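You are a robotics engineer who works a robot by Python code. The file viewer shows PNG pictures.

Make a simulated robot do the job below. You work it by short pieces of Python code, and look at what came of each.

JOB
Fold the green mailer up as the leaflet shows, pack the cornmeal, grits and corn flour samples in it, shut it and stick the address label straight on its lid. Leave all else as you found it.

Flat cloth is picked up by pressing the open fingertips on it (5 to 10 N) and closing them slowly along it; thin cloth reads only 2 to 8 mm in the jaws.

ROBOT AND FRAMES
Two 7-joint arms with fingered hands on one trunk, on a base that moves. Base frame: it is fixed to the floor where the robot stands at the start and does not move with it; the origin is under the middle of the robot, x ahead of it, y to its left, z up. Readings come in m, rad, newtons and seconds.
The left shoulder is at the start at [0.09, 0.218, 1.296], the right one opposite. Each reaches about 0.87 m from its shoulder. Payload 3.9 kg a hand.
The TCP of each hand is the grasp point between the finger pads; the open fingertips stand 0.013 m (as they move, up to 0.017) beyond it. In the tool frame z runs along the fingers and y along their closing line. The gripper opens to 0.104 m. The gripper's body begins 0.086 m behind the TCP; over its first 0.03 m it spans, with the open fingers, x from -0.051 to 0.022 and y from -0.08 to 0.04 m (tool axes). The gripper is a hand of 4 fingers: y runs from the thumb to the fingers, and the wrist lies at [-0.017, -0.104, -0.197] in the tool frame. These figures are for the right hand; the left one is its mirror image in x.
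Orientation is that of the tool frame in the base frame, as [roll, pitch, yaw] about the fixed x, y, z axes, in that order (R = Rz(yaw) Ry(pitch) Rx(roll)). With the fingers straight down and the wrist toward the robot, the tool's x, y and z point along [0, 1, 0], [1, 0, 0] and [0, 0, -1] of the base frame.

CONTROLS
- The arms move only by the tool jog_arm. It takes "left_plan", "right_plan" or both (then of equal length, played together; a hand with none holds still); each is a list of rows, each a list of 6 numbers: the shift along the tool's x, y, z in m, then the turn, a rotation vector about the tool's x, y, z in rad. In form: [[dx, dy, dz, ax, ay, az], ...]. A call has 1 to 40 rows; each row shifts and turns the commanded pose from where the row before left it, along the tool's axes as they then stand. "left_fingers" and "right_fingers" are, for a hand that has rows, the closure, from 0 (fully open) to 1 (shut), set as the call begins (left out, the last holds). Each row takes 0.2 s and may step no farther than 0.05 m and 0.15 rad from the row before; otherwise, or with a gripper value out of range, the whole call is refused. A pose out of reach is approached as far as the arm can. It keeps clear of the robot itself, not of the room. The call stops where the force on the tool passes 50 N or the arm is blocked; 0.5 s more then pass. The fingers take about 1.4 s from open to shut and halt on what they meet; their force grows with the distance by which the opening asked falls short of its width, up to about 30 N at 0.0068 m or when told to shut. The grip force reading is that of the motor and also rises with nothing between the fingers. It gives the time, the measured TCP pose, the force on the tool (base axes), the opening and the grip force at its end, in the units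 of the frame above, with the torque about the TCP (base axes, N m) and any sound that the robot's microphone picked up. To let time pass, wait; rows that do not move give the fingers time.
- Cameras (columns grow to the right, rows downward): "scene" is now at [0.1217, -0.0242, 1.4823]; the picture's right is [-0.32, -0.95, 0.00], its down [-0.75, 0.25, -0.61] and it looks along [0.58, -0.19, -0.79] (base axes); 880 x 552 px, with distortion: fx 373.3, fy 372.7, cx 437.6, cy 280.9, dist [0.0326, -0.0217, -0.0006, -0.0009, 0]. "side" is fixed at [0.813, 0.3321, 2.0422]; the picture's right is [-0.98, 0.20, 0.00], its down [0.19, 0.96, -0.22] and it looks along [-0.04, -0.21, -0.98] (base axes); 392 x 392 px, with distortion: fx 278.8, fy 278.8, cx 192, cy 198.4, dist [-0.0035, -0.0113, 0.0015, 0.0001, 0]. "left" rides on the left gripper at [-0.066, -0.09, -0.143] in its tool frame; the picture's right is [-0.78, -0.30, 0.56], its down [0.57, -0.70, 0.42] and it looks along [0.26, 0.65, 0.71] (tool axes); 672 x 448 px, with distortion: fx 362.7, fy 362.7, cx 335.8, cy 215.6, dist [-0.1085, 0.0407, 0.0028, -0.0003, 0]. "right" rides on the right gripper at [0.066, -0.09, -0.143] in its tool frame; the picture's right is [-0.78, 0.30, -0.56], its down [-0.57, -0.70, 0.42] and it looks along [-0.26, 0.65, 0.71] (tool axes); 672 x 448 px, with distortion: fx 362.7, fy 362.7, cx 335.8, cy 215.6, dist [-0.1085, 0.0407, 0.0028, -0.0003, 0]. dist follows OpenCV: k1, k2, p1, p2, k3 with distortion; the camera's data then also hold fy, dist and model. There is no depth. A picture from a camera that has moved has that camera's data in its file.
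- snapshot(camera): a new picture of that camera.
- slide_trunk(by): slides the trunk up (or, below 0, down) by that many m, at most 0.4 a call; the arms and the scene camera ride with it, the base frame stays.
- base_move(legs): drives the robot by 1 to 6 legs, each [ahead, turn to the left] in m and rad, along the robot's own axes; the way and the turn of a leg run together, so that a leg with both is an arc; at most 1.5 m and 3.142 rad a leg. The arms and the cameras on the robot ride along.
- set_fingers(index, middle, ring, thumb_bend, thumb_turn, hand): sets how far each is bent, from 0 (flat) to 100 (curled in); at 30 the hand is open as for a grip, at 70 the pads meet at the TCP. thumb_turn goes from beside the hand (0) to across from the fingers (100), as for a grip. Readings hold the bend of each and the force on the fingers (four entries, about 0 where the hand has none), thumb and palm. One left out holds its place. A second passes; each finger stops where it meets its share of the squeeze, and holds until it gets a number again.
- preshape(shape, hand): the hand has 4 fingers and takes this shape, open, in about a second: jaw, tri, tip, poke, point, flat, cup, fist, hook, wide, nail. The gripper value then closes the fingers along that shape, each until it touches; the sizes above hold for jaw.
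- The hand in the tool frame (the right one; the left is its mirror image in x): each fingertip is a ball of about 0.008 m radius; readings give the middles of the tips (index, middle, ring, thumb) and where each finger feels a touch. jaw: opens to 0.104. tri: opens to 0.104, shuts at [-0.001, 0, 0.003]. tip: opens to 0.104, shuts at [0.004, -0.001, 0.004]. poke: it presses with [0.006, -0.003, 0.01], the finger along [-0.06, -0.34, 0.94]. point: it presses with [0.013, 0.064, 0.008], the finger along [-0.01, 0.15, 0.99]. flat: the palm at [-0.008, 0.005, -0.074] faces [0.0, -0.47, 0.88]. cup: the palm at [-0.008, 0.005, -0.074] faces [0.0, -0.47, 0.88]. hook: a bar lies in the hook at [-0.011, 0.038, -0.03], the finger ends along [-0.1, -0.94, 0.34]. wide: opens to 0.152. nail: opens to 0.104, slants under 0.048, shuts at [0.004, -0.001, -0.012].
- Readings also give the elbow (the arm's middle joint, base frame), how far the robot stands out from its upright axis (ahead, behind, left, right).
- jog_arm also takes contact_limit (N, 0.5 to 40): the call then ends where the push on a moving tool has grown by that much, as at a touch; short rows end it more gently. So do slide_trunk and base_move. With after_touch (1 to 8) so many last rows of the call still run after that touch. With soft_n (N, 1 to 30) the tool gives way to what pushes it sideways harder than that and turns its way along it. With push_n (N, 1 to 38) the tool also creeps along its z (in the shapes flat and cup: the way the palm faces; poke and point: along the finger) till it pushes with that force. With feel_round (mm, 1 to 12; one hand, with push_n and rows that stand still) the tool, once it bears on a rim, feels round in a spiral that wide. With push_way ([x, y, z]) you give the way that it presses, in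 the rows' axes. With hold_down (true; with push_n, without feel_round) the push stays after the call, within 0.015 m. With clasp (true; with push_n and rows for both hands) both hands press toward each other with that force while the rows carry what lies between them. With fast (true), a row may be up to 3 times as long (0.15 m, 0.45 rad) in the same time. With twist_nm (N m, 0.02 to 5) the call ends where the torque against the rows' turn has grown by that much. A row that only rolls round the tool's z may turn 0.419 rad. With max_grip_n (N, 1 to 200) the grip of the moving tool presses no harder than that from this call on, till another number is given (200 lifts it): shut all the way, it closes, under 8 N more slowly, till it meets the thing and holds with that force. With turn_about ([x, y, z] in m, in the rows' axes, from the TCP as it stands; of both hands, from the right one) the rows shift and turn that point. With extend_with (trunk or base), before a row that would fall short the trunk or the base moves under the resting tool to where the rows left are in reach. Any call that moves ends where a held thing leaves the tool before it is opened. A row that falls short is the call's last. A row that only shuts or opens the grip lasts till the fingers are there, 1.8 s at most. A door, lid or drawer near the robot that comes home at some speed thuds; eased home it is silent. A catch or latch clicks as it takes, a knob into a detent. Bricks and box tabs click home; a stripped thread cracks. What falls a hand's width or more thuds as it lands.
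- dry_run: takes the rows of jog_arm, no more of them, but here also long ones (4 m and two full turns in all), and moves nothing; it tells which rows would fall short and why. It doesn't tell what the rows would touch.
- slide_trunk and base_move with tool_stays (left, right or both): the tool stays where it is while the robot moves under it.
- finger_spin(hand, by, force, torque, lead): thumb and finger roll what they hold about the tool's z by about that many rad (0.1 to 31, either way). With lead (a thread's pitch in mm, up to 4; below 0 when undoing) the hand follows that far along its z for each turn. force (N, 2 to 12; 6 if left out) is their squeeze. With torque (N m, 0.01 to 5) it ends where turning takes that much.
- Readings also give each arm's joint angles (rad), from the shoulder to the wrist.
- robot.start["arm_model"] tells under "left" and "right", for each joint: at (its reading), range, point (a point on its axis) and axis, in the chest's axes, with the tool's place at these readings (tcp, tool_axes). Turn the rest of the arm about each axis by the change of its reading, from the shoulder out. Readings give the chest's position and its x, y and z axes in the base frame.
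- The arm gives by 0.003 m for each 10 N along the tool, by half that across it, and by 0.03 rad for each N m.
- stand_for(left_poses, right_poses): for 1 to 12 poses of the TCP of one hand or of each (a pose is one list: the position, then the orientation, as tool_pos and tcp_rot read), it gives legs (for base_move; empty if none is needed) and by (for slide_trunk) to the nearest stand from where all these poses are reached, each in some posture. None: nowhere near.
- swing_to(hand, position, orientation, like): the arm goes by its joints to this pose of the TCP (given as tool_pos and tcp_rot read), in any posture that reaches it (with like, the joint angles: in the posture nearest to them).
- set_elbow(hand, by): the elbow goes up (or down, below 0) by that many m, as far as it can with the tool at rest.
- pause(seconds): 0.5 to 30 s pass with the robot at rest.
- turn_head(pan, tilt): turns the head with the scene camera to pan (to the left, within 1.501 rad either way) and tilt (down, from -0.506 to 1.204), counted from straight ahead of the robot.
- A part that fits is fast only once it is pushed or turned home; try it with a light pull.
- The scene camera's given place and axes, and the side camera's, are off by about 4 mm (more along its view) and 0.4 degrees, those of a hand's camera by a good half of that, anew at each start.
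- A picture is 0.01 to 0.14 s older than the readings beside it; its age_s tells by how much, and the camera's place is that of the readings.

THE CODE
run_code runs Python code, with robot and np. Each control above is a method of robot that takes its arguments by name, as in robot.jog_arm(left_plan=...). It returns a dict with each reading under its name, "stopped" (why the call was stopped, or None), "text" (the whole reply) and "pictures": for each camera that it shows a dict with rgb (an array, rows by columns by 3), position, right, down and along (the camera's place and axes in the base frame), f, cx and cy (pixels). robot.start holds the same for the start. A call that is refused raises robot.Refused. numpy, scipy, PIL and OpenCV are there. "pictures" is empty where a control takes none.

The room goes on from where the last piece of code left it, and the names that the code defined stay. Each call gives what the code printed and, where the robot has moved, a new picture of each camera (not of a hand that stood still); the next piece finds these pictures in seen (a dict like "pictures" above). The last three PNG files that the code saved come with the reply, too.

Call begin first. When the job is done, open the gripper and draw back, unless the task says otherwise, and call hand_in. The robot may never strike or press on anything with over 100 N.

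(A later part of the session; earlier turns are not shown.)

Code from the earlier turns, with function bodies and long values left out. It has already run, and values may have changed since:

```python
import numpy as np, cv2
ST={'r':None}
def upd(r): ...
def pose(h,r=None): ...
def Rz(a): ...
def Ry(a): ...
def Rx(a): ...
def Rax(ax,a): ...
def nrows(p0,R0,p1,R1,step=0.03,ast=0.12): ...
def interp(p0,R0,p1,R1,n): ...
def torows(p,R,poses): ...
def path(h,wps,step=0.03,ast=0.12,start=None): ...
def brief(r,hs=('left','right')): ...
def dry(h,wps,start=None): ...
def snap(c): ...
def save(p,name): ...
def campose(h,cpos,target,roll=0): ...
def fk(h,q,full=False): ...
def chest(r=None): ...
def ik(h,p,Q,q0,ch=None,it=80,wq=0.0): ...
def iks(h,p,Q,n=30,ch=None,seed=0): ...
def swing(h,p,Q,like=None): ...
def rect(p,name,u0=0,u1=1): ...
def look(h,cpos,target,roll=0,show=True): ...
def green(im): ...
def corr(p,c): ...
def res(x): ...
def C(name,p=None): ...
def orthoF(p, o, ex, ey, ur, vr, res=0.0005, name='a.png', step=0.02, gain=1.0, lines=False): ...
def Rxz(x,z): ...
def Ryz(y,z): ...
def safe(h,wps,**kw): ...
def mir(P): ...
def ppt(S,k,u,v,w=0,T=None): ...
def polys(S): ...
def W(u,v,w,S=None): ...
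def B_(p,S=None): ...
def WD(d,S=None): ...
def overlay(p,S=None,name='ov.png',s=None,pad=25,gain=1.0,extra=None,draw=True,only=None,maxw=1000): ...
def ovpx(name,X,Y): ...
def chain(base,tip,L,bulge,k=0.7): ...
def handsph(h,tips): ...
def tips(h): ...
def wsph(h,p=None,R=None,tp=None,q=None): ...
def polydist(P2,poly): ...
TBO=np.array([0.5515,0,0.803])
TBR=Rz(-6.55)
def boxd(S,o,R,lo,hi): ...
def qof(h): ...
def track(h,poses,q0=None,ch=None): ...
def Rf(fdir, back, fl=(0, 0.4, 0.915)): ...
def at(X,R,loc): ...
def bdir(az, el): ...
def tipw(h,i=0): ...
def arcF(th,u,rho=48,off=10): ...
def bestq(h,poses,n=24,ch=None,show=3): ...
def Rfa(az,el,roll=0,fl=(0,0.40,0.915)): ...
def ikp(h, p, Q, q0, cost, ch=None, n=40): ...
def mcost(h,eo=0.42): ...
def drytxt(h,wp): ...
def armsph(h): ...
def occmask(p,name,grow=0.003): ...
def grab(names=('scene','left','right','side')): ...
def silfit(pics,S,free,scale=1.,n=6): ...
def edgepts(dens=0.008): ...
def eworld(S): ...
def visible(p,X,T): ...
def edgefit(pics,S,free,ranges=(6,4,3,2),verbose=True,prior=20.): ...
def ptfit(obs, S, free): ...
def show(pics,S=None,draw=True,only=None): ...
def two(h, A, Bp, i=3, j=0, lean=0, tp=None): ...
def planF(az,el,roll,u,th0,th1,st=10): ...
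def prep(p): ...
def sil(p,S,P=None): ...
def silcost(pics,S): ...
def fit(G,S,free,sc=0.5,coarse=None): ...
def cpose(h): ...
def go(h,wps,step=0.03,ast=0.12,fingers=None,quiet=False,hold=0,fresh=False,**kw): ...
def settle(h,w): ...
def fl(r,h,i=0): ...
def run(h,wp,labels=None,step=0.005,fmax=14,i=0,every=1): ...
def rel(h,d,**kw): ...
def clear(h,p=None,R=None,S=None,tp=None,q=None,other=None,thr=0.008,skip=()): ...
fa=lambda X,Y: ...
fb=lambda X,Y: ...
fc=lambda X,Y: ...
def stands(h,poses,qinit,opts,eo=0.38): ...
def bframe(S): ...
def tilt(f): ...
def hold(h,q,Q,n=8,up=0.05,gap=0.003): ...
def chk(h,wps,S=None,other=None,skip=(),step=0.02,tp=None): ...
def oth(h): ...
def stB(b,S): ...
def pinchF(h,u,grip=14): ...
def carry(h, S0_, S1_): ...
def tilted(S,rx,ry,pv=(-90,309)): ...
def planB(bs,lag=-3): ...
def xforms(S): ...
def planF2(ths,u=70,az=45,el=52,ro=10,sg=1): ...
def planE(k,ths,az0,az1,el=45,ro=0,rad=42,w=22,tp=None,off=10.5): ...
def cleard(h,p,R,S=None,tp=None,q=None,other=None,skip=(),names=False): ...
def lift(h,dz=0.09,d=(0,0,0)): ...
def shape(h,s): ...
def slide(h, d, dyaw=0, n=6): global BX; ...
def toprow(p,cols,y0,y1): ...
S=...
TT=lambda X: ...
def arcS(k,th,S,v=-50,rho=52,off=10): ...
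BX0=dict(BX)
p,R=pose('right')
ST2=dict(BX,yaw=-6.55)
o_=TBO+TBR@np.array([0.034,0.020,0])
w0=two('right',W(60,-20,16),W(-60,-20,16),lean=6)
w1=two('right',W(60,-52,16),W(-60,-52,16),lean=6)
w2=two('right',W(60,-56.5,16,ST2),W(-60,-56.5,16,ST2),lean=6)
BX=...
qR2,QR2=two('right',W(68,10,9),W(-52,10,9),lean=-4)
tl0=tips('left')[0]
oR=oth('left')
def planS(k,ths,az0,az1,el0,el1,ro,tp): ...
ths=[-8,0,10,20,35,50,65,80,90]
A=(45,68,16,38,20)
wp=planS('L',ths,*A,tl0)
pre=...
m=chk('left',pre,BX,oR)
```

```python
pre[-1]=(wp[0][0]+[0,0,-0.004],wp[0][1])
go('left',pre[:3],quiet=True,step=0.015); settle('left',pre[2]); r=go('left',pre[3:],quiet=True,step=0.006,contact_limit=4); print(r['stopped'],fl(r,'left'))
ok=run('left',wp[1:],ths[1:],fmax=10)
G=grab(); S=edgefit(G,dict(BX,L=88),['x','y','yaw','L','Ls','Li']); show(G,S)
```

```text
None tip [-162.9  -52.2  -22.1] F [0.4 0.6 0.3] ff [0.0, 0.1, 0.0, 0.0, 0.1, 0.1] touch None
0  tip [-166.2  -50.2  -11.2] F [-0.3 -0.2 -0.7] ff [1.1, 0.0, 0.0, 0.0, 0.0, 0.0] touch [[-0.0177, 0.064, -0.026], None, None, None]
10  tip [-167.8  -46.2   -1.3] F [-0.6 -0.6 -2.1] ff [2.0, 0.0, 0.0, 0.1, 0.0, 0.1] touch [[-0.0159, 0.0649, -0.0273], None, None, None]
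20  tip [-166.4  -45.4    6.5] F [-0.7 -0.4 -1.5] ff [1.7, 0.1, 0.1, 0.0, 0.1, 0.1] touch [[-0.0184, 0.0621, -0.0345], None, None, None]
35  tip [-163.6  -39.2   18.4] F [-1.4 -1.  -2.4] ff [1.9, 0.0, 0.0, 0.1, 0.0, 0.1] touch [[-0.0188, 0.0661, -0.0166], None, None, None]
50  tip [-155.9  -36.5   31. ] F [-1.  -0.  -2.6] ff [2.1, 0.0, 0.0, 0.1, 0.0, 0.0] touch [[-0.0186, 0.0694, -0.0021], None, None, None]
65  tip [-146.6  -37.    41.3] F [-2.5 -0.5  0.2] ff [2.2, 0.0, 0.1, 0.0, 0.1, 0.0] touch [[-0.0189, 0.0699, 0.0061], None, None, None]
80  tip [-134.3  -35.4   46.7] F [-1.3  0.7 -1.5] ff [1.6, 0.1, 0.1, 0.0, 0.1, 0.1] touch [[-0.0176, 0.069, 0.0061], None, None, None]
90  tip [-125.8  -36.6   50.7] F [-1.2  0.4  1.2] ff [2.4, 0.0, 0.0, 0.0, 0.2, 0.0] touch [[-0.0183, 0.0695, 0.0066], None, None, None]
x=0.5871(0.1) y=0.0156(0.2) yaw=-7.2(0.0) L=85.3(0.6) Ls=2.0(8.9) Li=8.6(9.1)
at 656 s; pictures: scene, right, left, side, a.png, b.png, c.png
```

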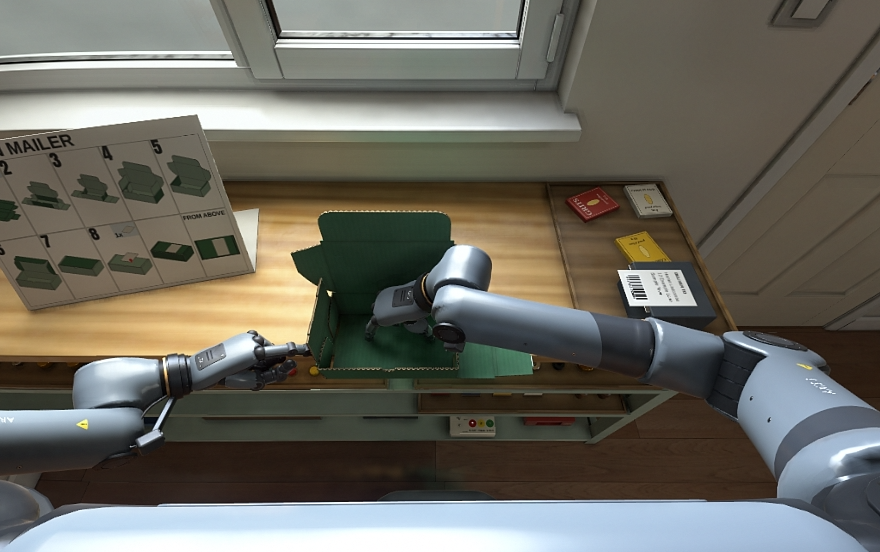

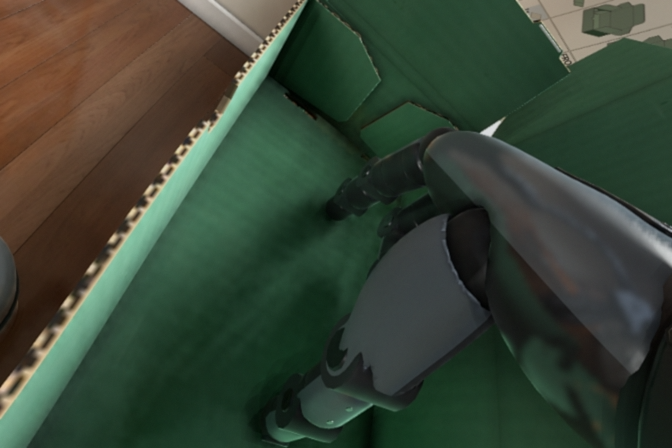

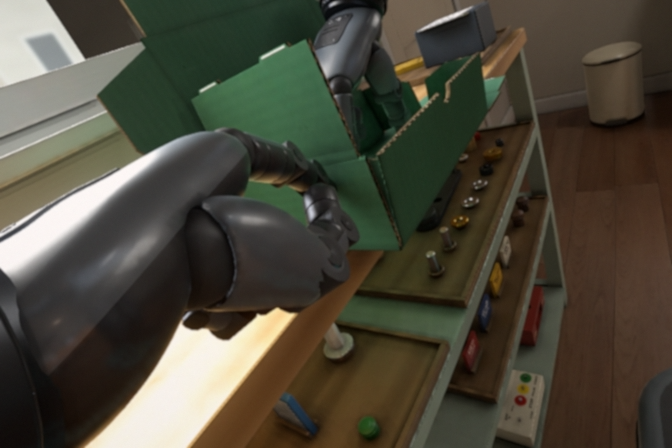

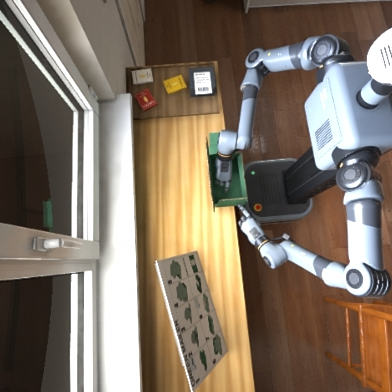

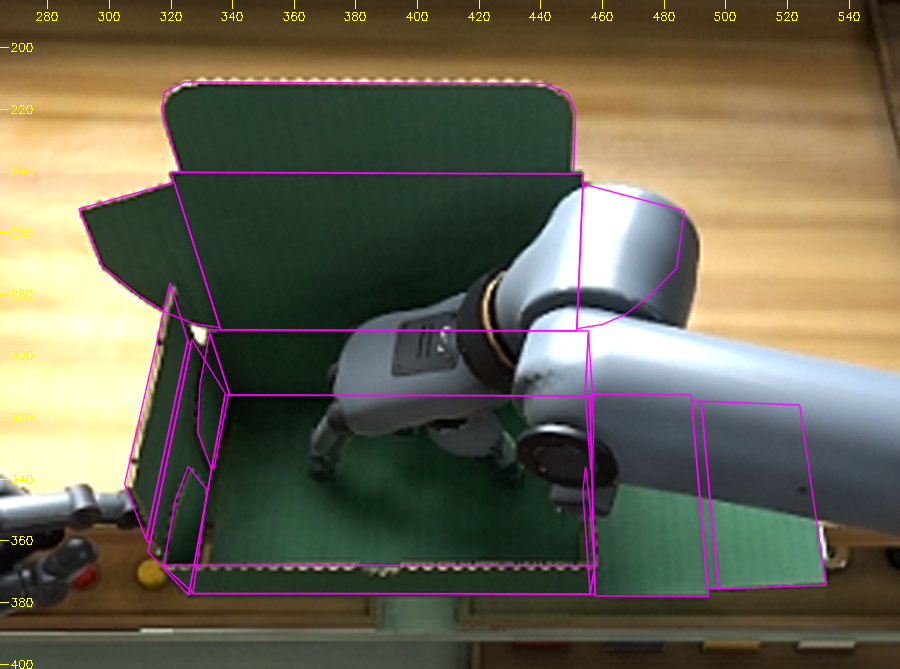

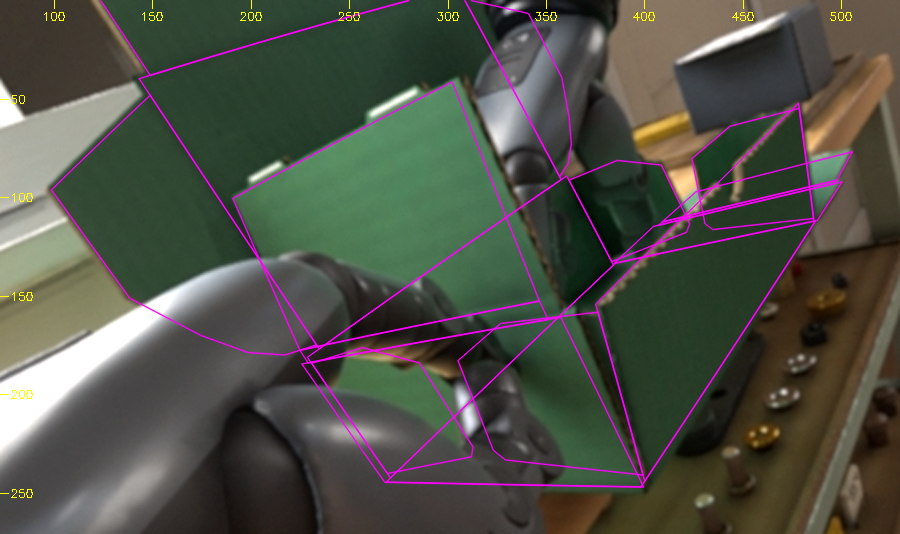

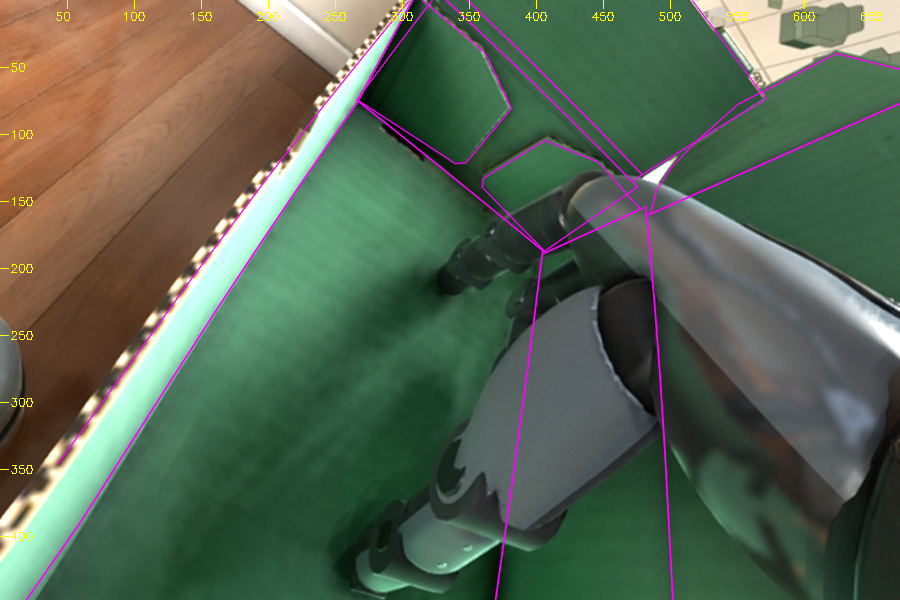

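```python
r=rel('left',[6,0,0],step=0.0015,contact_limit=3); print(r['stopped'],fl(r,'left'))
run('left',planS('L',[80,65,50,38],*A,tl0),[80,65,50,38],step=0.007)
go('left',[at(W(-215,-95,45),Rfa(-55,35,-20),tl0)],quiet=True,step=0.012)
G=grab(); S=fit(G,dict(BX,L=55),['x','y','yaw','L','F','B'],coarse=['L']); show(G[:2],S)
```

```text
stopped in row 4 (left hand): the force on the tool changed by as much as was asked; the commanded pose now lies on the row's line, as far along as the tool got tip [-124.8  -36.7   49.9] F [-2.3 -0.4 -0.2] ff [2.9, 0.0, 0.0, 0.0, 0.0, 0.0] touch [[-0.0175, 0.0698, 0.0056], None, None, None]
80  tip [-132.8  -32.9   50.3] F [-1.4 -0.1  0.3] ff [0.9, 0.0, 0.0, 0.0, 0.0, 0.0] touch [[-0.0175, 0.0693, 0.005], None, None, None]
65  tip [-144.1  -33.7   41.4] F [-0.5 -0.7 -0.3] ff [0.4, 0.1, 0.0, 0.1, 0.1, 0.1] touch [[-0.0176, 0.0693, 0.0061], None, None, None]
50  tip [-154.3  -33.4   32.2] F [-0.1  0.2 -0.4] ff [0.0, 0.0, 0.0, 0.0, 0.0, 0.1] touch None
38  tip [-160.5  -37.2   23.4] F [-1.   0.4 -0.3] ff [0.0, 0.1, 0.0, 0.0, 0.0, 0.0] touch None
x=0.5878(0.1) y=0.0167(0.2) yaw=-6.9(0.0) L=67.6(0.2) F=83.2(0.1) B=84.1(0.1)
at 666 s; pictures: scene, left, side, a.png, b.png
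```

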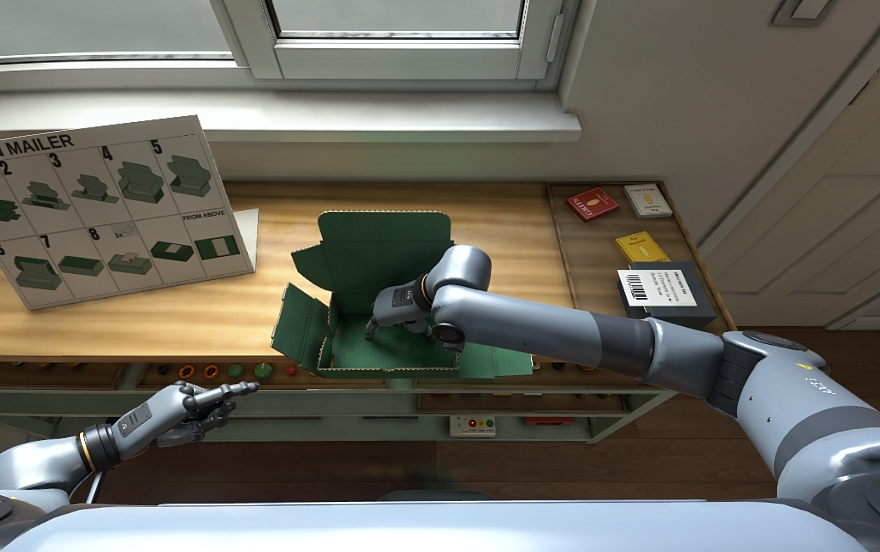

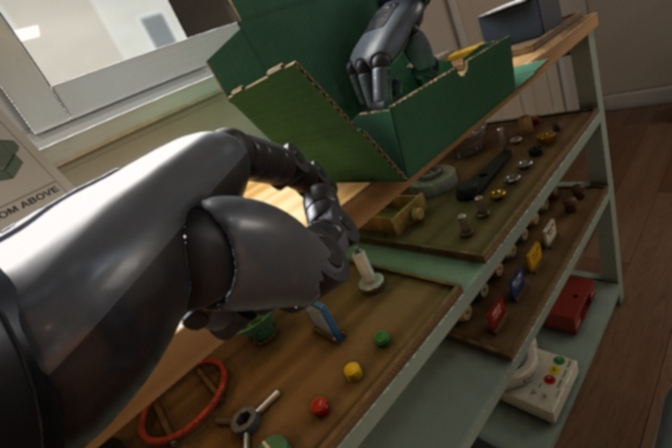

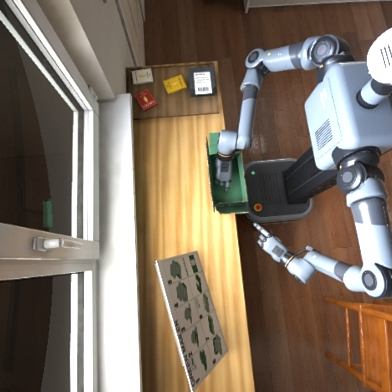

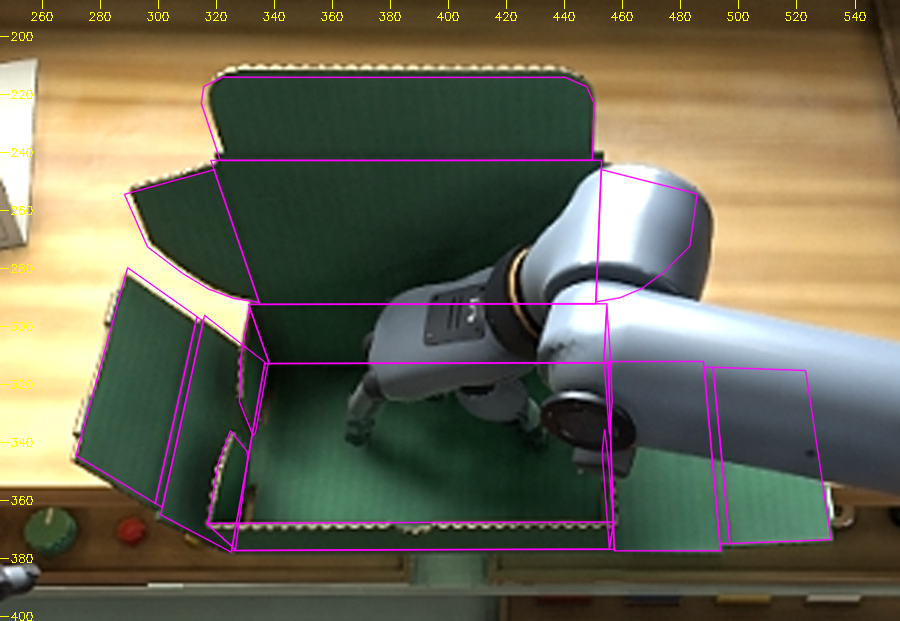

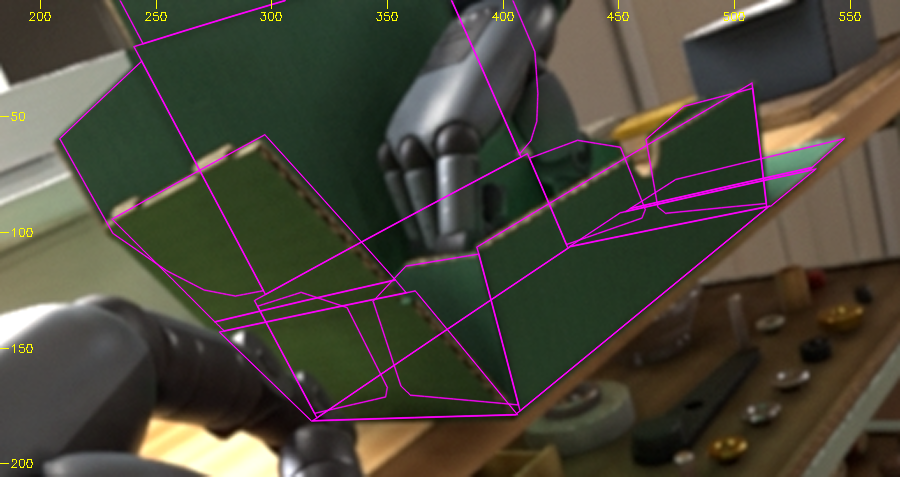

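```python
BX.update(x=0.5865,y=0.0165,yaw=-6.7,L=66.,F=83.,B=82.5)
lift('right',0.11,(0.0,0.0,0)); p,R=cpose('right'); go('right',[(p+WD([0.15,-0.03,0.0]),R)],quiet=True); tr0=shape('right','point')[0]
p,R=cpose('left'); m=chk('left',[(p+WD([-0.02,-0.01,0.12]),Rfa(-70,55,-10))],BX,oth('left'))
if m['ok']:
    go('left',[(p+WD([-0.02,-0.01,0.12]),Rfa(-70,55,-10))],quiet=True); shape('left','tip')
    qH,QH=two('left',W(-68,10,9),W(52,10,9),lean=4)
    m=chk('left',[(qH+WD([-0.10,-0.02,0.16]),QH),(qH+[0,0,0.14],QH),(qH+[0,0,0.004],QH)],BX,oth('left'))
    if m['ok']:
        go('left',[(qH+WD([-0.10,-0.02,0.16]),QH),(qH+[0,0,0.14],QH)],quiet=True); hold('left',qH,QH,n=18,up=0.06)
        G=grab(('scene','right','side')); BX=edgefit(G,BX,['x','y','yaw'])
        ths=[-8,0,10,20,35,50,65,80,90]; A=(45,68,16,38,20); wp=planS('R',ths,*A,tr0)
        pre=[at(W(215,-100,70),Rfa(55,45,20),tr0),at(W(195,-95,-5),Rfa(48,22,20),tr0),at(W(180,-72,-20),wp[0][1],tr0),(wp[0][0]+[0,0,-0.004],wp[0][1])]
        m=chk('right',pre,BX,oth('right')); print(drytxt('right',pre+wp))
```

```text
chk left  | every row is in reach
chk left base/thT:3 WL/fore:5 table/thT:6 | every row is in reach
hold None [-0.6, 0.3, 17.8] [9.0, 0.0, 0.0, 0.0, 8.2, 0.1] tips [[53.0, 10.1, 5.7], [-8.9, 23.8, 55.0], [-13.1, 42.2, 64.5], [-65.0, 11.4, 6.6]]
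x=0.5853(0.1) y=0.0154(0.1) yaw=-6.8(0.1)
chk right R/idx2:5 Rs/idx2:6 Ri/idx2:7 | every row is in reach
every row is in reach
at 686 s; pictures: scene, right, left, side
```

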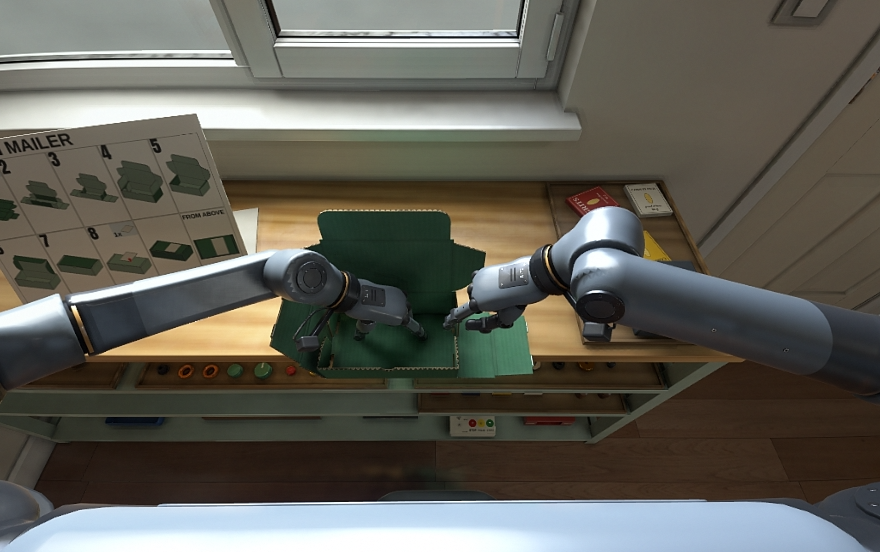

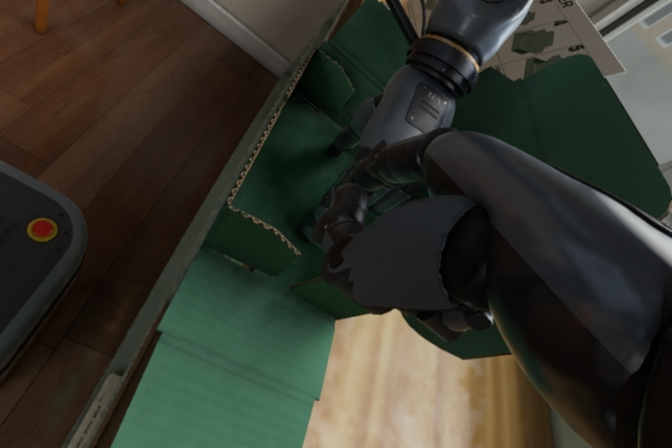

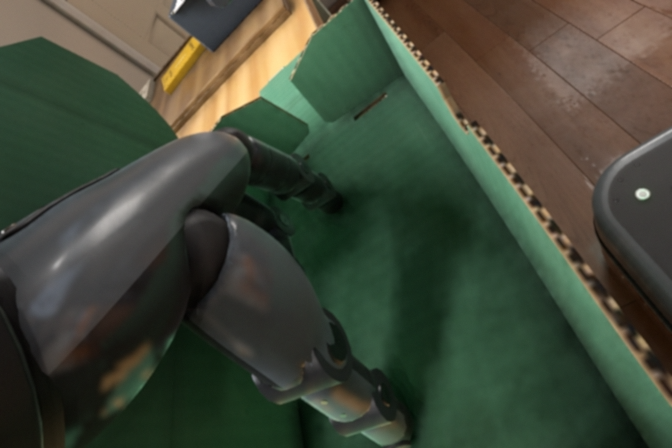

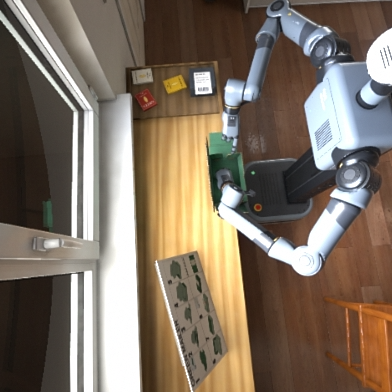

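```python
go('right',pre[:3],quiet=True,step=0.015); settle('right',pre[2]); r=go('right',pre[3:],quiet=True,step=0.006,contact_limit=4); print(r['stopped'],fl(r,'right'))
ok=run('right',wp[1:],ths[1:],fmax=10,every=2)
if ok:
    r=rel('right',[-5,0,0],step=0.0015,contact_limit=3); print(r['stopped'],fl(r,'right'))
    run('right',planS('R',[80,65,50,38],*A,tr0),[80,65,50,38],step=0.007,every=3)
    go('right',[at(W(215,-95,45),Rfa(55,35,20),tr0)],quiet=True,step=0.012)
G=grab(); S=fit(G,dict(BX,R=62),['x','y','yaw','R','L','F','B'],coarse=['R']); show([G[0],G[2]],S)
```

```text
None tip [165.8 -50.2 -22.4] F [ 0.2  0.4 -0.2] ff [0.0, 0.0, 0.1, 0.0, 0.0, 0.0] touch None
0  tip [166.9 -50.3 -12.4] F [-1.1 -0.2 -0.1] ff [1.3, 0.0, 0.1, 0.0, 0.0, 0.1] touch [[0.0133, 0.0651, -0.0262], None, None, None]
20  tip [169.7 -42.2   7.6] F [ 0.8 -0.8 -1.3] ff [1.7, 0.0, 0.1, 0.0, 0.0, 0.1] touch [[0.0175, 0.0612, -0.0345], None, None, None]
50  tip [156.4 -37.4  31.5] F [ 1.6 -0.2 -1.2] ff [1.8, 0.0, 0.0, 0.0, 0.1, 0.0] touch [[0.0181, 0.0687, -0.0025], None, None, None]
80  tip [136.3 -34.6  49.4] F [ 0.9  0.2 -1. ] ff [1.4, 0.0, 0.0, 0.0, 0.1, 0.1] touch [[0.0185, 0.0699, 0.0052], None, None, None]
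90  tip [126.8 -34.6  50.6] F [ 2.6 -0.5  0.7] ff [1.6, 0.1, 0.1, 0.1, 0.1, 0.0] touch [[0.0181, 0.0707, 0.0057], None, None, None]
stopped in row 4 (right hand): the force on the tool changed by as much as was asked; the commanded pose now lies on the row's line, as far along as the tool got tip [125.6 -37.7  52.1] F [ 1.1 -1.2 -0.1] ff [1.7, 0.1, 0.0, 0.1, 0.0, 0.0] touch [[0.0182, 0.0669, 0.0063], None, None, None]
80  tip [134.5 -33.6  51.7] F [ 1.5  0.4 -0.5] ff [0.7, 0.0, 0.1, 0.0, 0.0, 0.1] touch [[0.0186, 0.0714, 0.0039], None, None, None]
38  tip [161.6 -41.   21.9] F [ 0.3 -0.4 -0.7] ff [0.0, 0.0, 0.1, 0.0, 0.0, 0.1] touch None
x=0.5867(0.1) y=0.0152(0.2) yaw=-6.8(0.0) R=61.3(0.1) L=65.6(0.4) F=83.4(0.1) B=83.4(0.1)
at 713 s; pictures: scene, right, left, side, a.png, b.png
```

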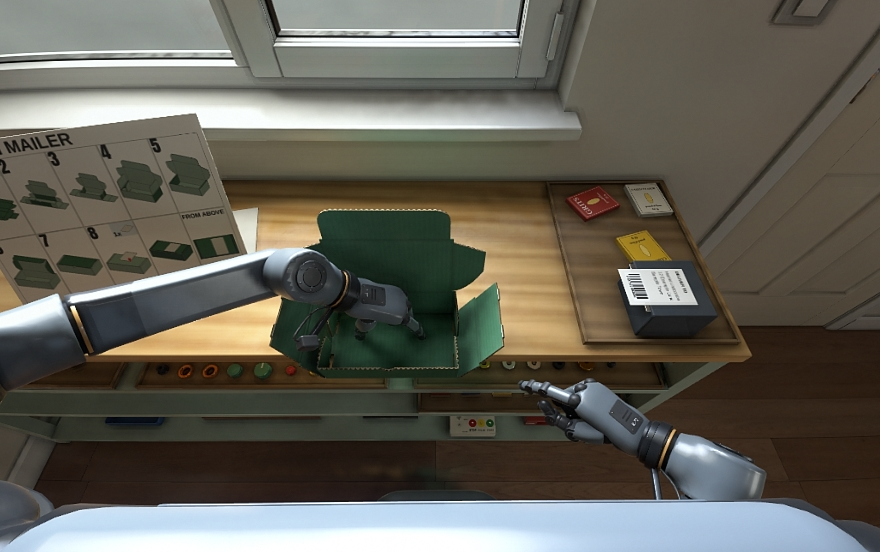

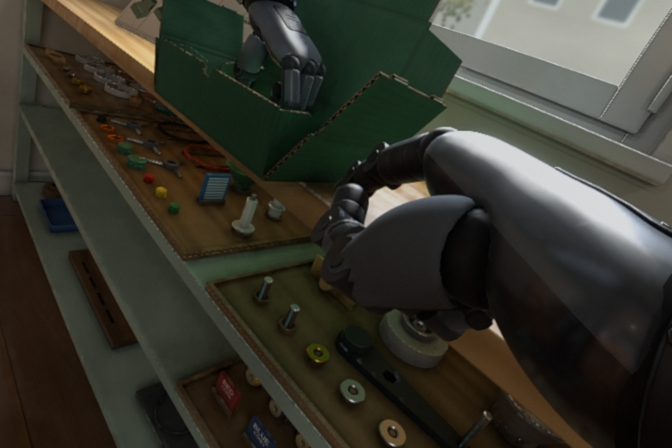

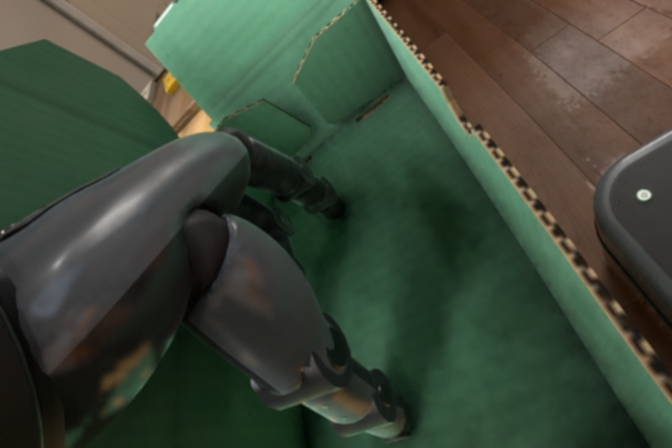

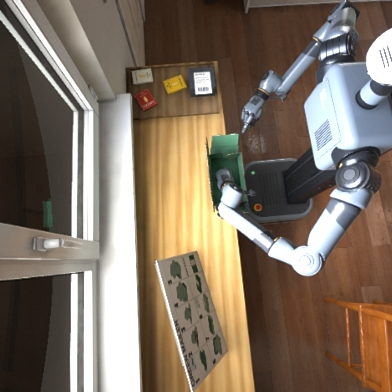

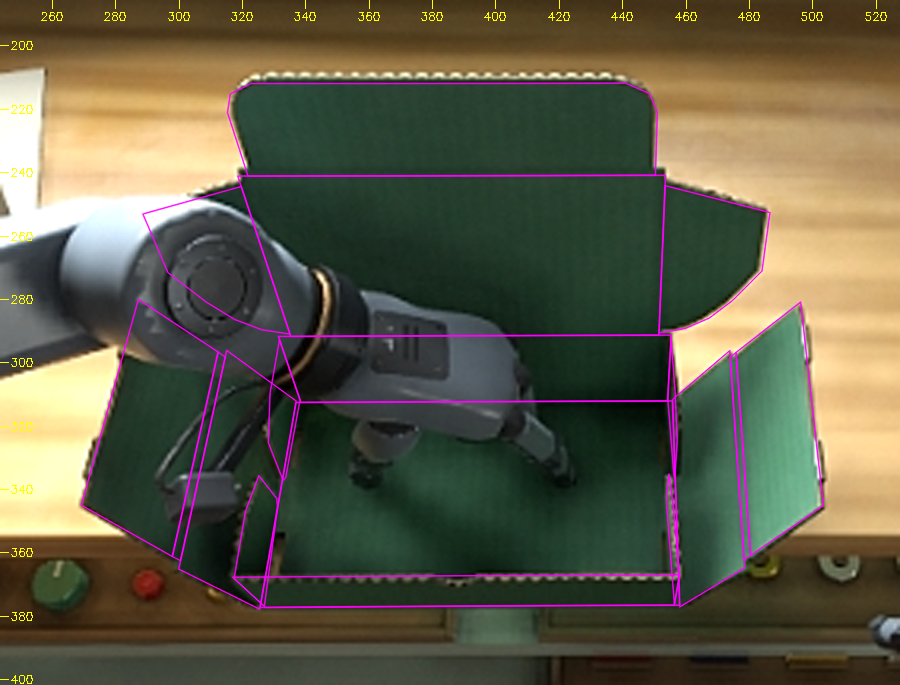

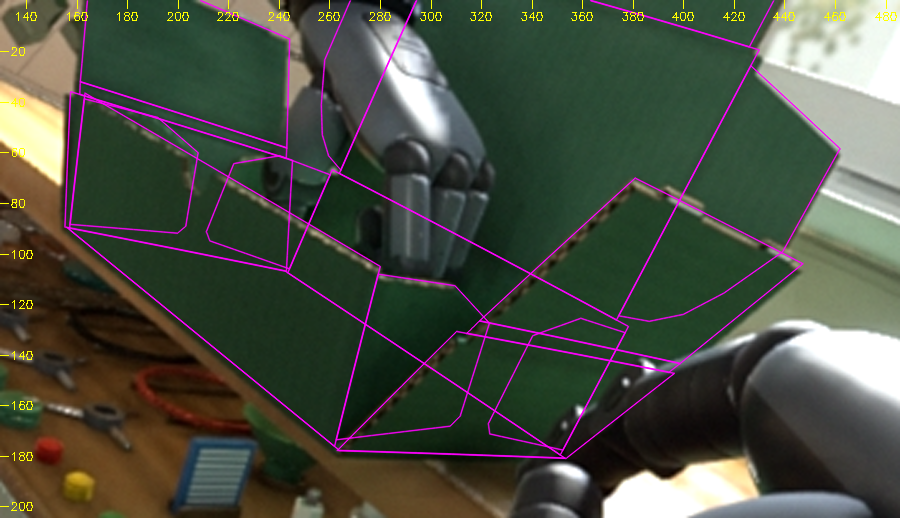

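```python
BX.update(x=0.586,y=0.0153,yaw=-6.8,R=61.3,L=65.6,F=83.,B=82.5)
lift('left',0.14,(0,0,0)); p,R=cpose('left'); go('left',[(p+WD([-0.10,0.0,0.03]),R)],quiet=True)
p,R=cpose('right'); w_=(p+WD([0.02,-0.03,0.02]),Rfa(70,55,10)); m=chk('right',[w_],BX,oth('right'))
if m['ok']:
    go('right',[w_],quiet=True); shape('right','tip')
    ST2=dict(BX,yaw=-6.55); o_=TBO+TBR@np.array([0.108,0.020,0]); ST2['x'],ST2['y']=o_[0],o_[1]
    w0=two('right',W(62,-100,20),W(-60,-100,20),lean=-38); w1=two('right',W(62,-80,18),W(-60,-80,18),lean=-38); w2=two('right',W(62,-75.5,18,ST2),W(-60,-75.5,18,ST2),lean=-38)
    print(clear('right',*w1,BX),'|',clear('right',*w2,ST2))
    m=chk('right',[(w0[0]+WD([0.08,-0.02,0]),w0[1]),w0,w1],BX,oth('right')); m2=chk('right',[(w0[0]+WD([0.08,-0.02,0]),w0[1]),w0,w1,w2],None,oth('right'))
```

```text
chk right  | every row is in reach
F/ring1:-2 | F/ring2:-2
chk right F/ring1:-2 | every row is in reach
chk right  | every row is in reach
at 723 s; pictures: scene, right, left, side
```

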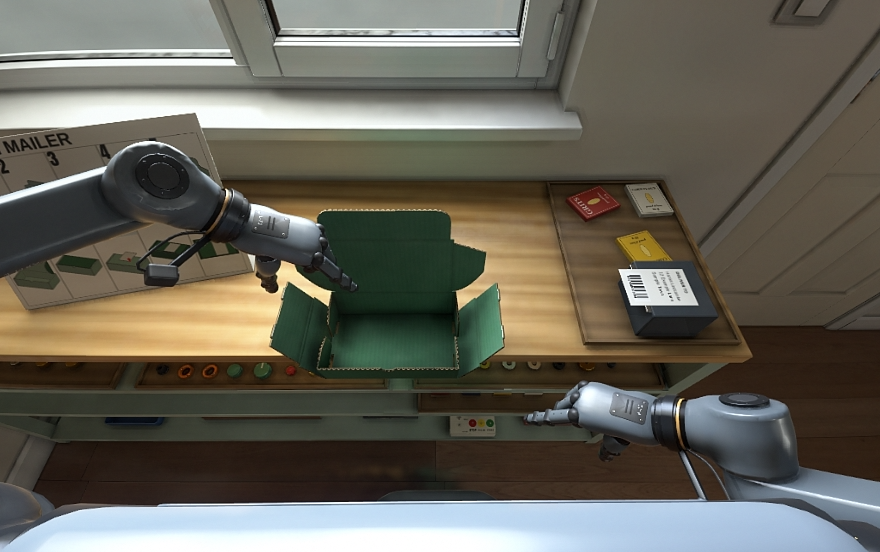

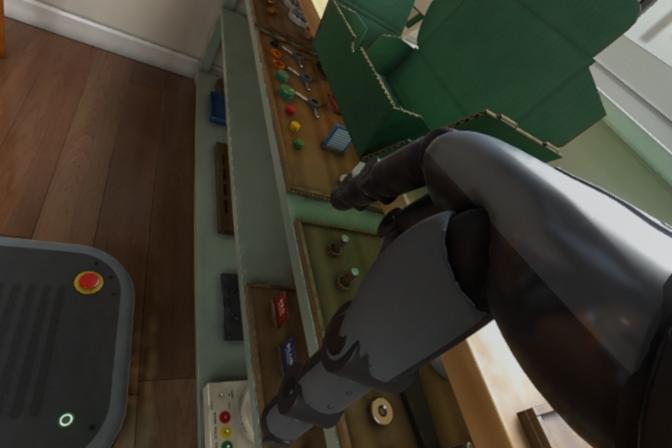

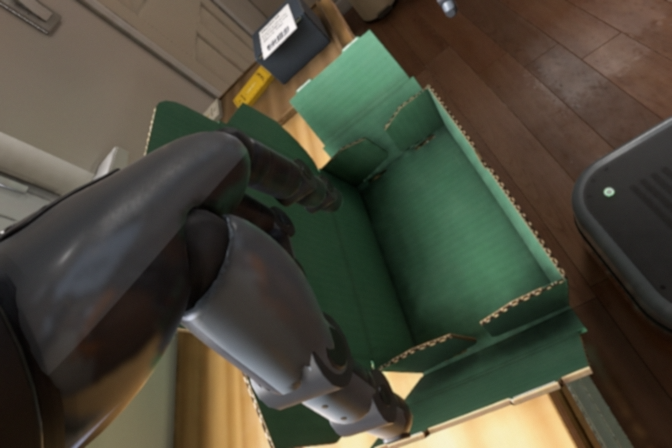

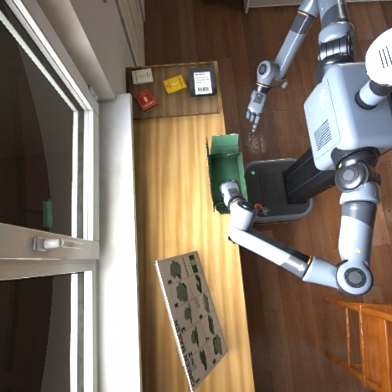

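```python
w0=two('right',W(62,-102,42),W(-60,-102,42),lean=-38); w1=two('right',W(62,-82,42),W(-60,-82,42),lean=-38); w2=two('right',W(62,-76,42,ST2),W(-60,-76,42,ST2),lean=-38)
print(clear('right',*w1,BX),'|',clear('right',*w2,ST2))
r=safe('right',[(w0[0]+WD([0.08,-0.02,0]),w0[1]),w0],quiet=True,step=0.02); settle('right',w0)
r=go('right',[w1,w2],step=0.006,quiet=True,contact_limit=5,hold=2); print(r['stopped'],fl(r,'right'))
rel('right',[[0,-30,0],[120,-50,30]],step=0.02)
G=grab(); BX=fit(G,ST2,['x','y','yaw','F','B','R','L'],sc=0.5,coarse=['x','y','yaw']); show(G[:1])
r=go('left',[cpose('left')],fingers=0.3,hold=5,quiet=True); print(tips('left'))
```

```text
F/thT:2 | F/thT:-4
None tip [-59.2  -1.2  42.7] F [0.5 0.1 0.2] ff [0.1, 0.0, 0.1, 0.0, 0.1, 0.0] touch None
x=0.6639(0.1) y=0.0064(0.1) yaw=-6.0(0.1) F=86.1(0.2) B=83.0(0.1) R=59.0(0.2) L=65.1(0.2)
[[-0.0107  0.0428  0.0039]
 [ 0.0113 -0.0029 -0.0452]
 [ 0.0302 -0.0064 -0.054 ]
 [ 0.0001 -0.0447  0.0035]]
at 741 s; pictures: scene, right, left, side, a.png
```

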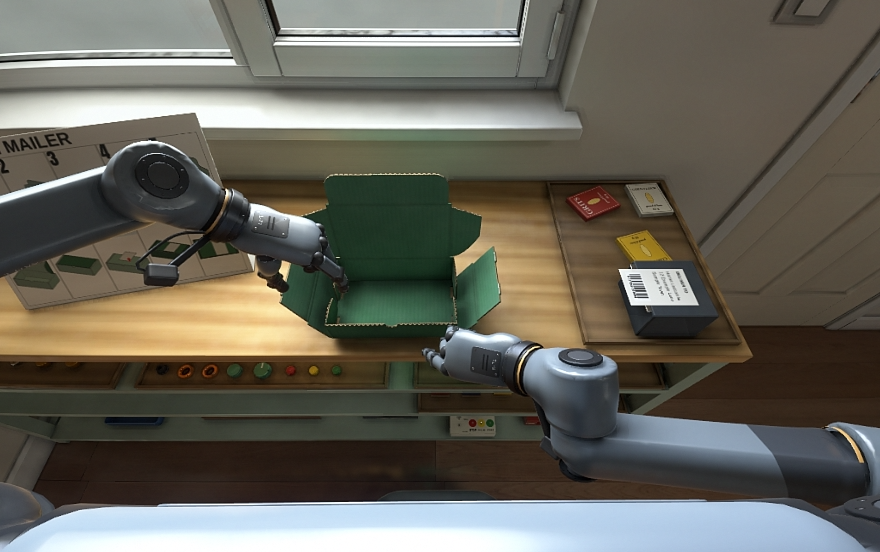

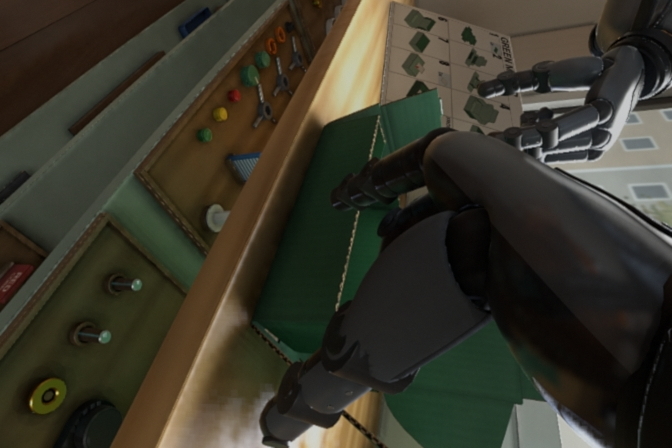

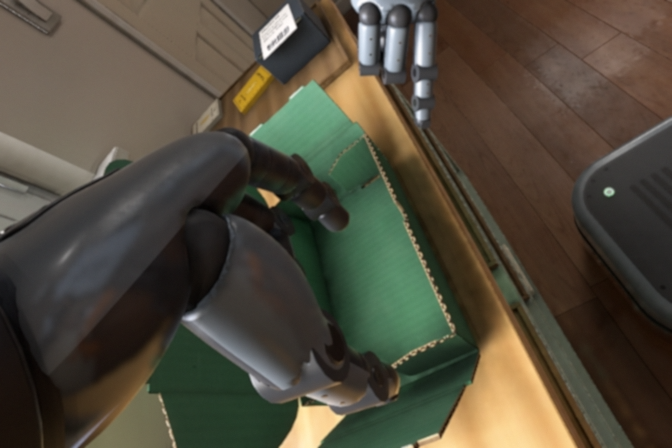

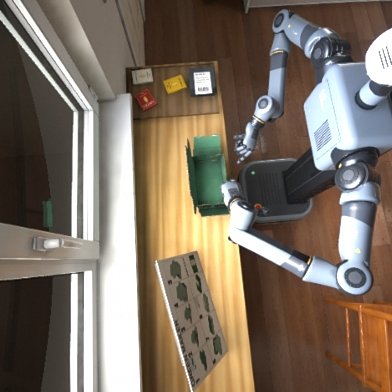

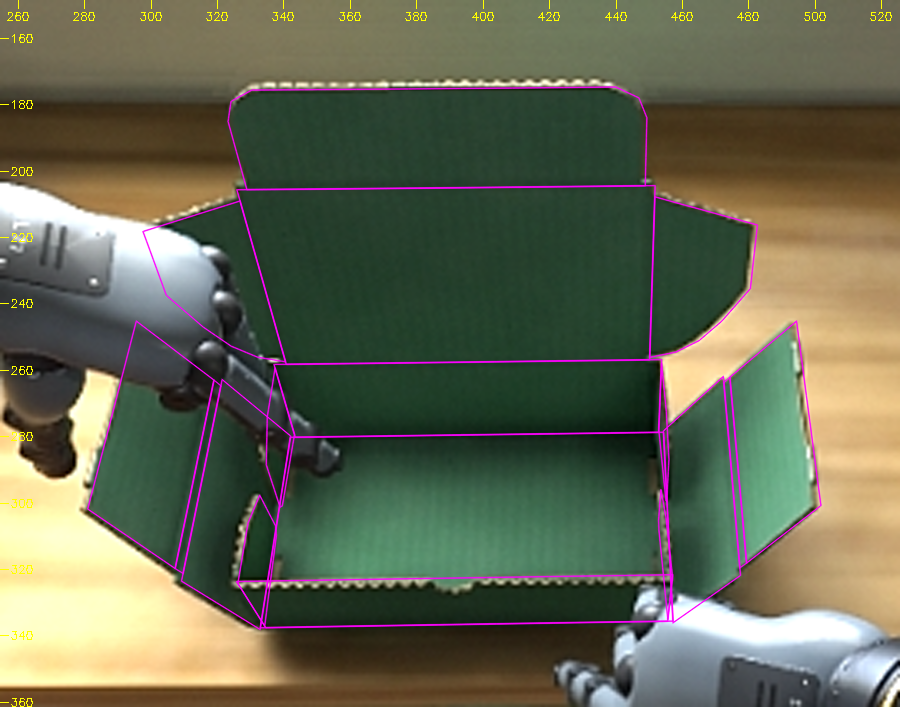

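```python
BX.update(F=84.5,B=82.5)
qH,QH=two('left',W(-82,-5,9),W(5,-5,9),lean=7)
m=chk('left',[(qH+[0,0,0.15],QH),(qH+[0,0,0.004],QH)],BX,oth('left'))
if m['ok']: go('left',[(qH+[0,0,0.15],QH)],quiet=True); hold('left',qH,QH,n=18,up=0.06)
rel('right',[90,-10,40],step=0.02); shape('right','jaw'); r=go('right',[cpose('right')],fingers=0.43,hold=6,quiet=True); tj=tips('right'); print(tj)
def rollS(k,Rw,ph,f=0.5): return dict(BX,**{k:Rw,k+'s':min(90,ph*f) if ph*(1-f)<=90 else ph-90,k+'i':max(ph-90,min(90,ph*(1-f)))})
def rollpose(h,k,Rw,ph,tilt,s=45,v=-2,tp=None,f=0.5):
    su=1 if k=='R' else -1; tp=tips(h) if tp is None else tp
    X=ppt(rollS(k,Rw,ph,f),k+'i',su*(185+s),v,-9.5)
    t=np.radians(tilt); y=WD([-su*np.cos(t),0,np.sin(t)]); z=WD([-su*np.sin(t),0,-np.cos(t)])
    return at(X,Ryz(y,z),tp[1])
seq=[(48,0),(60,0),(75,0),(90,0),(90,15),(90,30),(90,45),(90,60),(90,75),(90,90)]
wp=[rollpose('right','R',a,b,35) for a,b in seq]; oL=oth('right')
for w,(a,b) in zip(wp,seq): print(a,b,clear('right',*w,rollS('R',max(a,60),b),other=oL),B_(w[0]+w[1]@tj[3]).round(0))
m=chk('right',[(wp[0][0]+WD([0.0,-0.08,0.03]),wp[0][1]),wp[0]],BX,oL); print(drytxt('right',[(wp[0][0]+WD([0.0,-0.08,0.03]),wp[0][1])]+wp))
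```

```text
chk left base/thT:3 table/thT:6 | every row is in reach
hold None [-1.2, 1.9, 18.5] [10.3, 0.0, 0.0, 0.0, 8.4, 0.1] tips [[7.7, -4.5, 10.1], [-40.6, 5.3, 60.6], [-46.5, 22.3, 71.6], [-81.5, -4.9, 9.6]]
[[ 0.0102  0.0368  0.0036]
 [-0.0105  0.0368  0.0041]
 [-0.0329  0.038   0.    ]
 [-0.0002 -0.0383  0.0031]]
48 0  [261. -12.  37.]
60 0 Ri/mid2:-7 [243. -12.  53.]
75 0 Ri/ring3:-2 [216. -12.  66.]
90 0 Ri/midT:-0 [187. -12.  73.]
90 15 Ri/midT:-0 [174. -12.  74.]
90 30 Ri/midT:-0 [161. -12.  71.]
90 45 Ri/midT:-0 [150. -12.  66.]
90 60 Ri/midT:-0 [140. -12.  58.]
90 75 R/thT:7 Ri/midT:-0 [132. -12.  47.]
90 90 R/thT:3 Ri/midT:-0 [128. -12.  35.]
chk right Ri/ringT:7 disp/fore:-18 label/fore:-20 | every row is in reach
every row is in reach
at 755 s; pictures: scene, right, left, side
```

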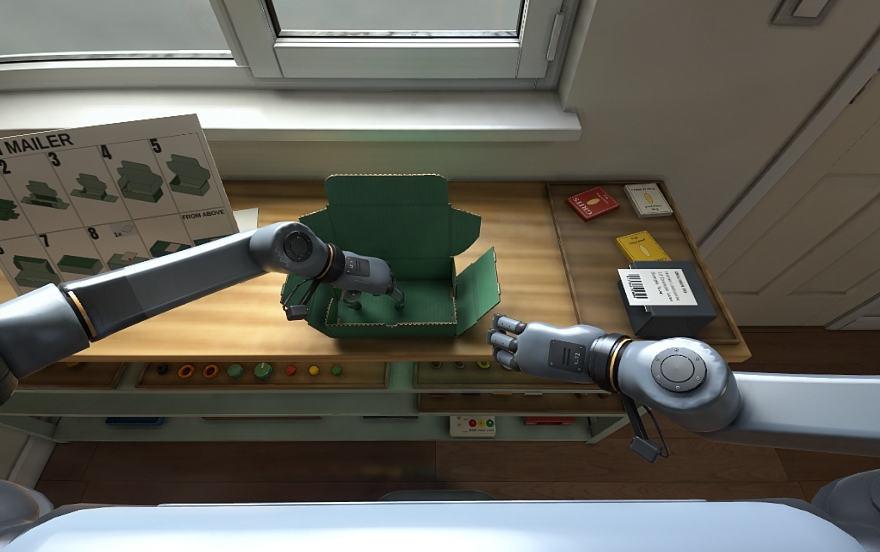

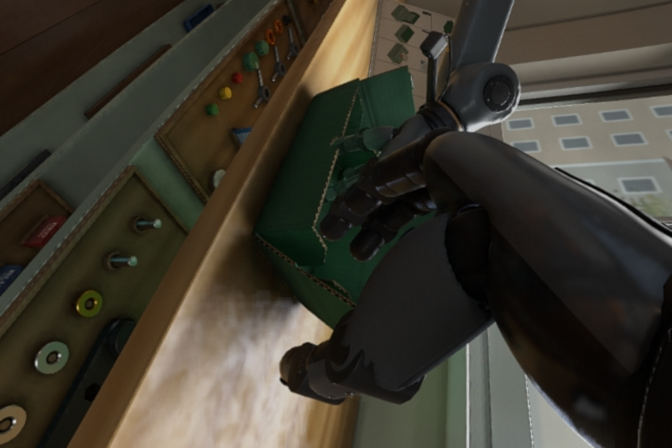

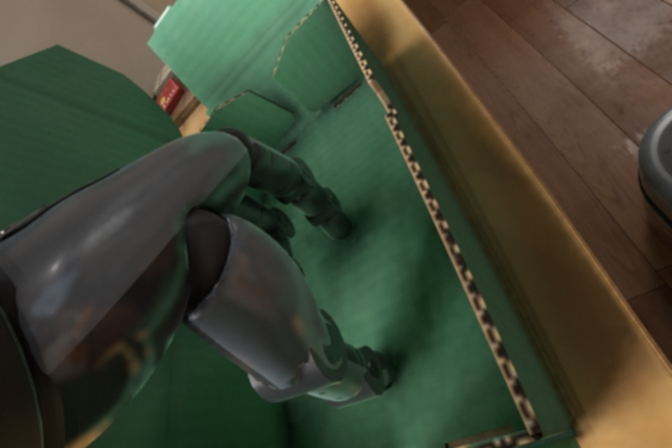

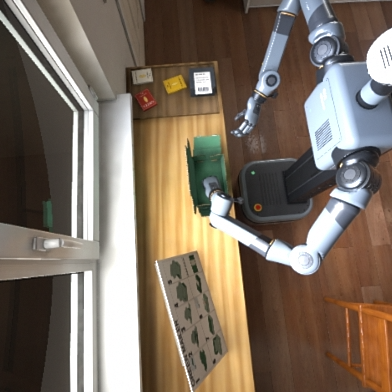

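```python
seq=[(50,0,15),(62,0,18),(75,0,22),(90,0,26),(90,15,29),(90,30,32),(90,45,34),(90,60,35),(90,75,35),(90,90,35)]
wp=[rollpose('right','R',a,b,t) for a,b,t in seq]
pre=[(wp[0][0]+WD([0.01,-0.10,0.04]),wp[0][1]),(wp[0][0]+WD([0.01,0,0.01]),wp[0][1]),wp[0]]
m=chk('right',pre,BX,oL); m2=chk('right',pre+wp,None,oL)
for w,(a,b,t),q_ in zip(wp,seq,track('right',pre+wp)[3:]): print(a,b,clear('right',*w,rollS('R',max(a,60),b),other=oL,q=q_[0]),np.round(q_[0],1))
```

```text
chk right Ri/ring2:-0 | every row is in reach
chk right  | every row is in reach
50 0 Ri/ring2:2 [ 0.8  1.3 -1.3  1.6 -0.6  0.8  1.4]
62 0 Ri/idx2:-10 [ 0.8  1.2 -1.3  1.6 -0.6  0.8  1.4]
75 0 Ri/mid2:-6 [ 0.8  1.2 -1.3  1.6 -0.5  0.8  1.3]
90 0 Ri/ring3:-0 [ 0.8  1.1 -1.3  1.6 -0.5  0.8  1.3]
90 15 Ri/midT:-0 [ 0.7  1.1 -1.2  1.6 -0.5  0.8  1.3]
90 30 Ri/midT:-0 [ 0.7  1.1 -1.2  1.6 -0.4  0.8  1.2]
90 45 Ri/midT:-0 [ 0.7  1.  -1.2  1.6 -0.4  0.8  1.2]
90 60 Ri/midT:-0 [ 0.7  1.  -1.2  1.5 -0.4  0.8  1.2]
90 75 R/thT:7 Ri/midT:-0 [ 0.7  0.9 -1.2  1.5 -0.4  0.8  1.2]
90 90 R/thT:3 Ri/midT:-0 [ 0.7  0.9 -1.2  1.5 -0.4  0.8  1.2]
at 755 s; pictures: scene, side
```

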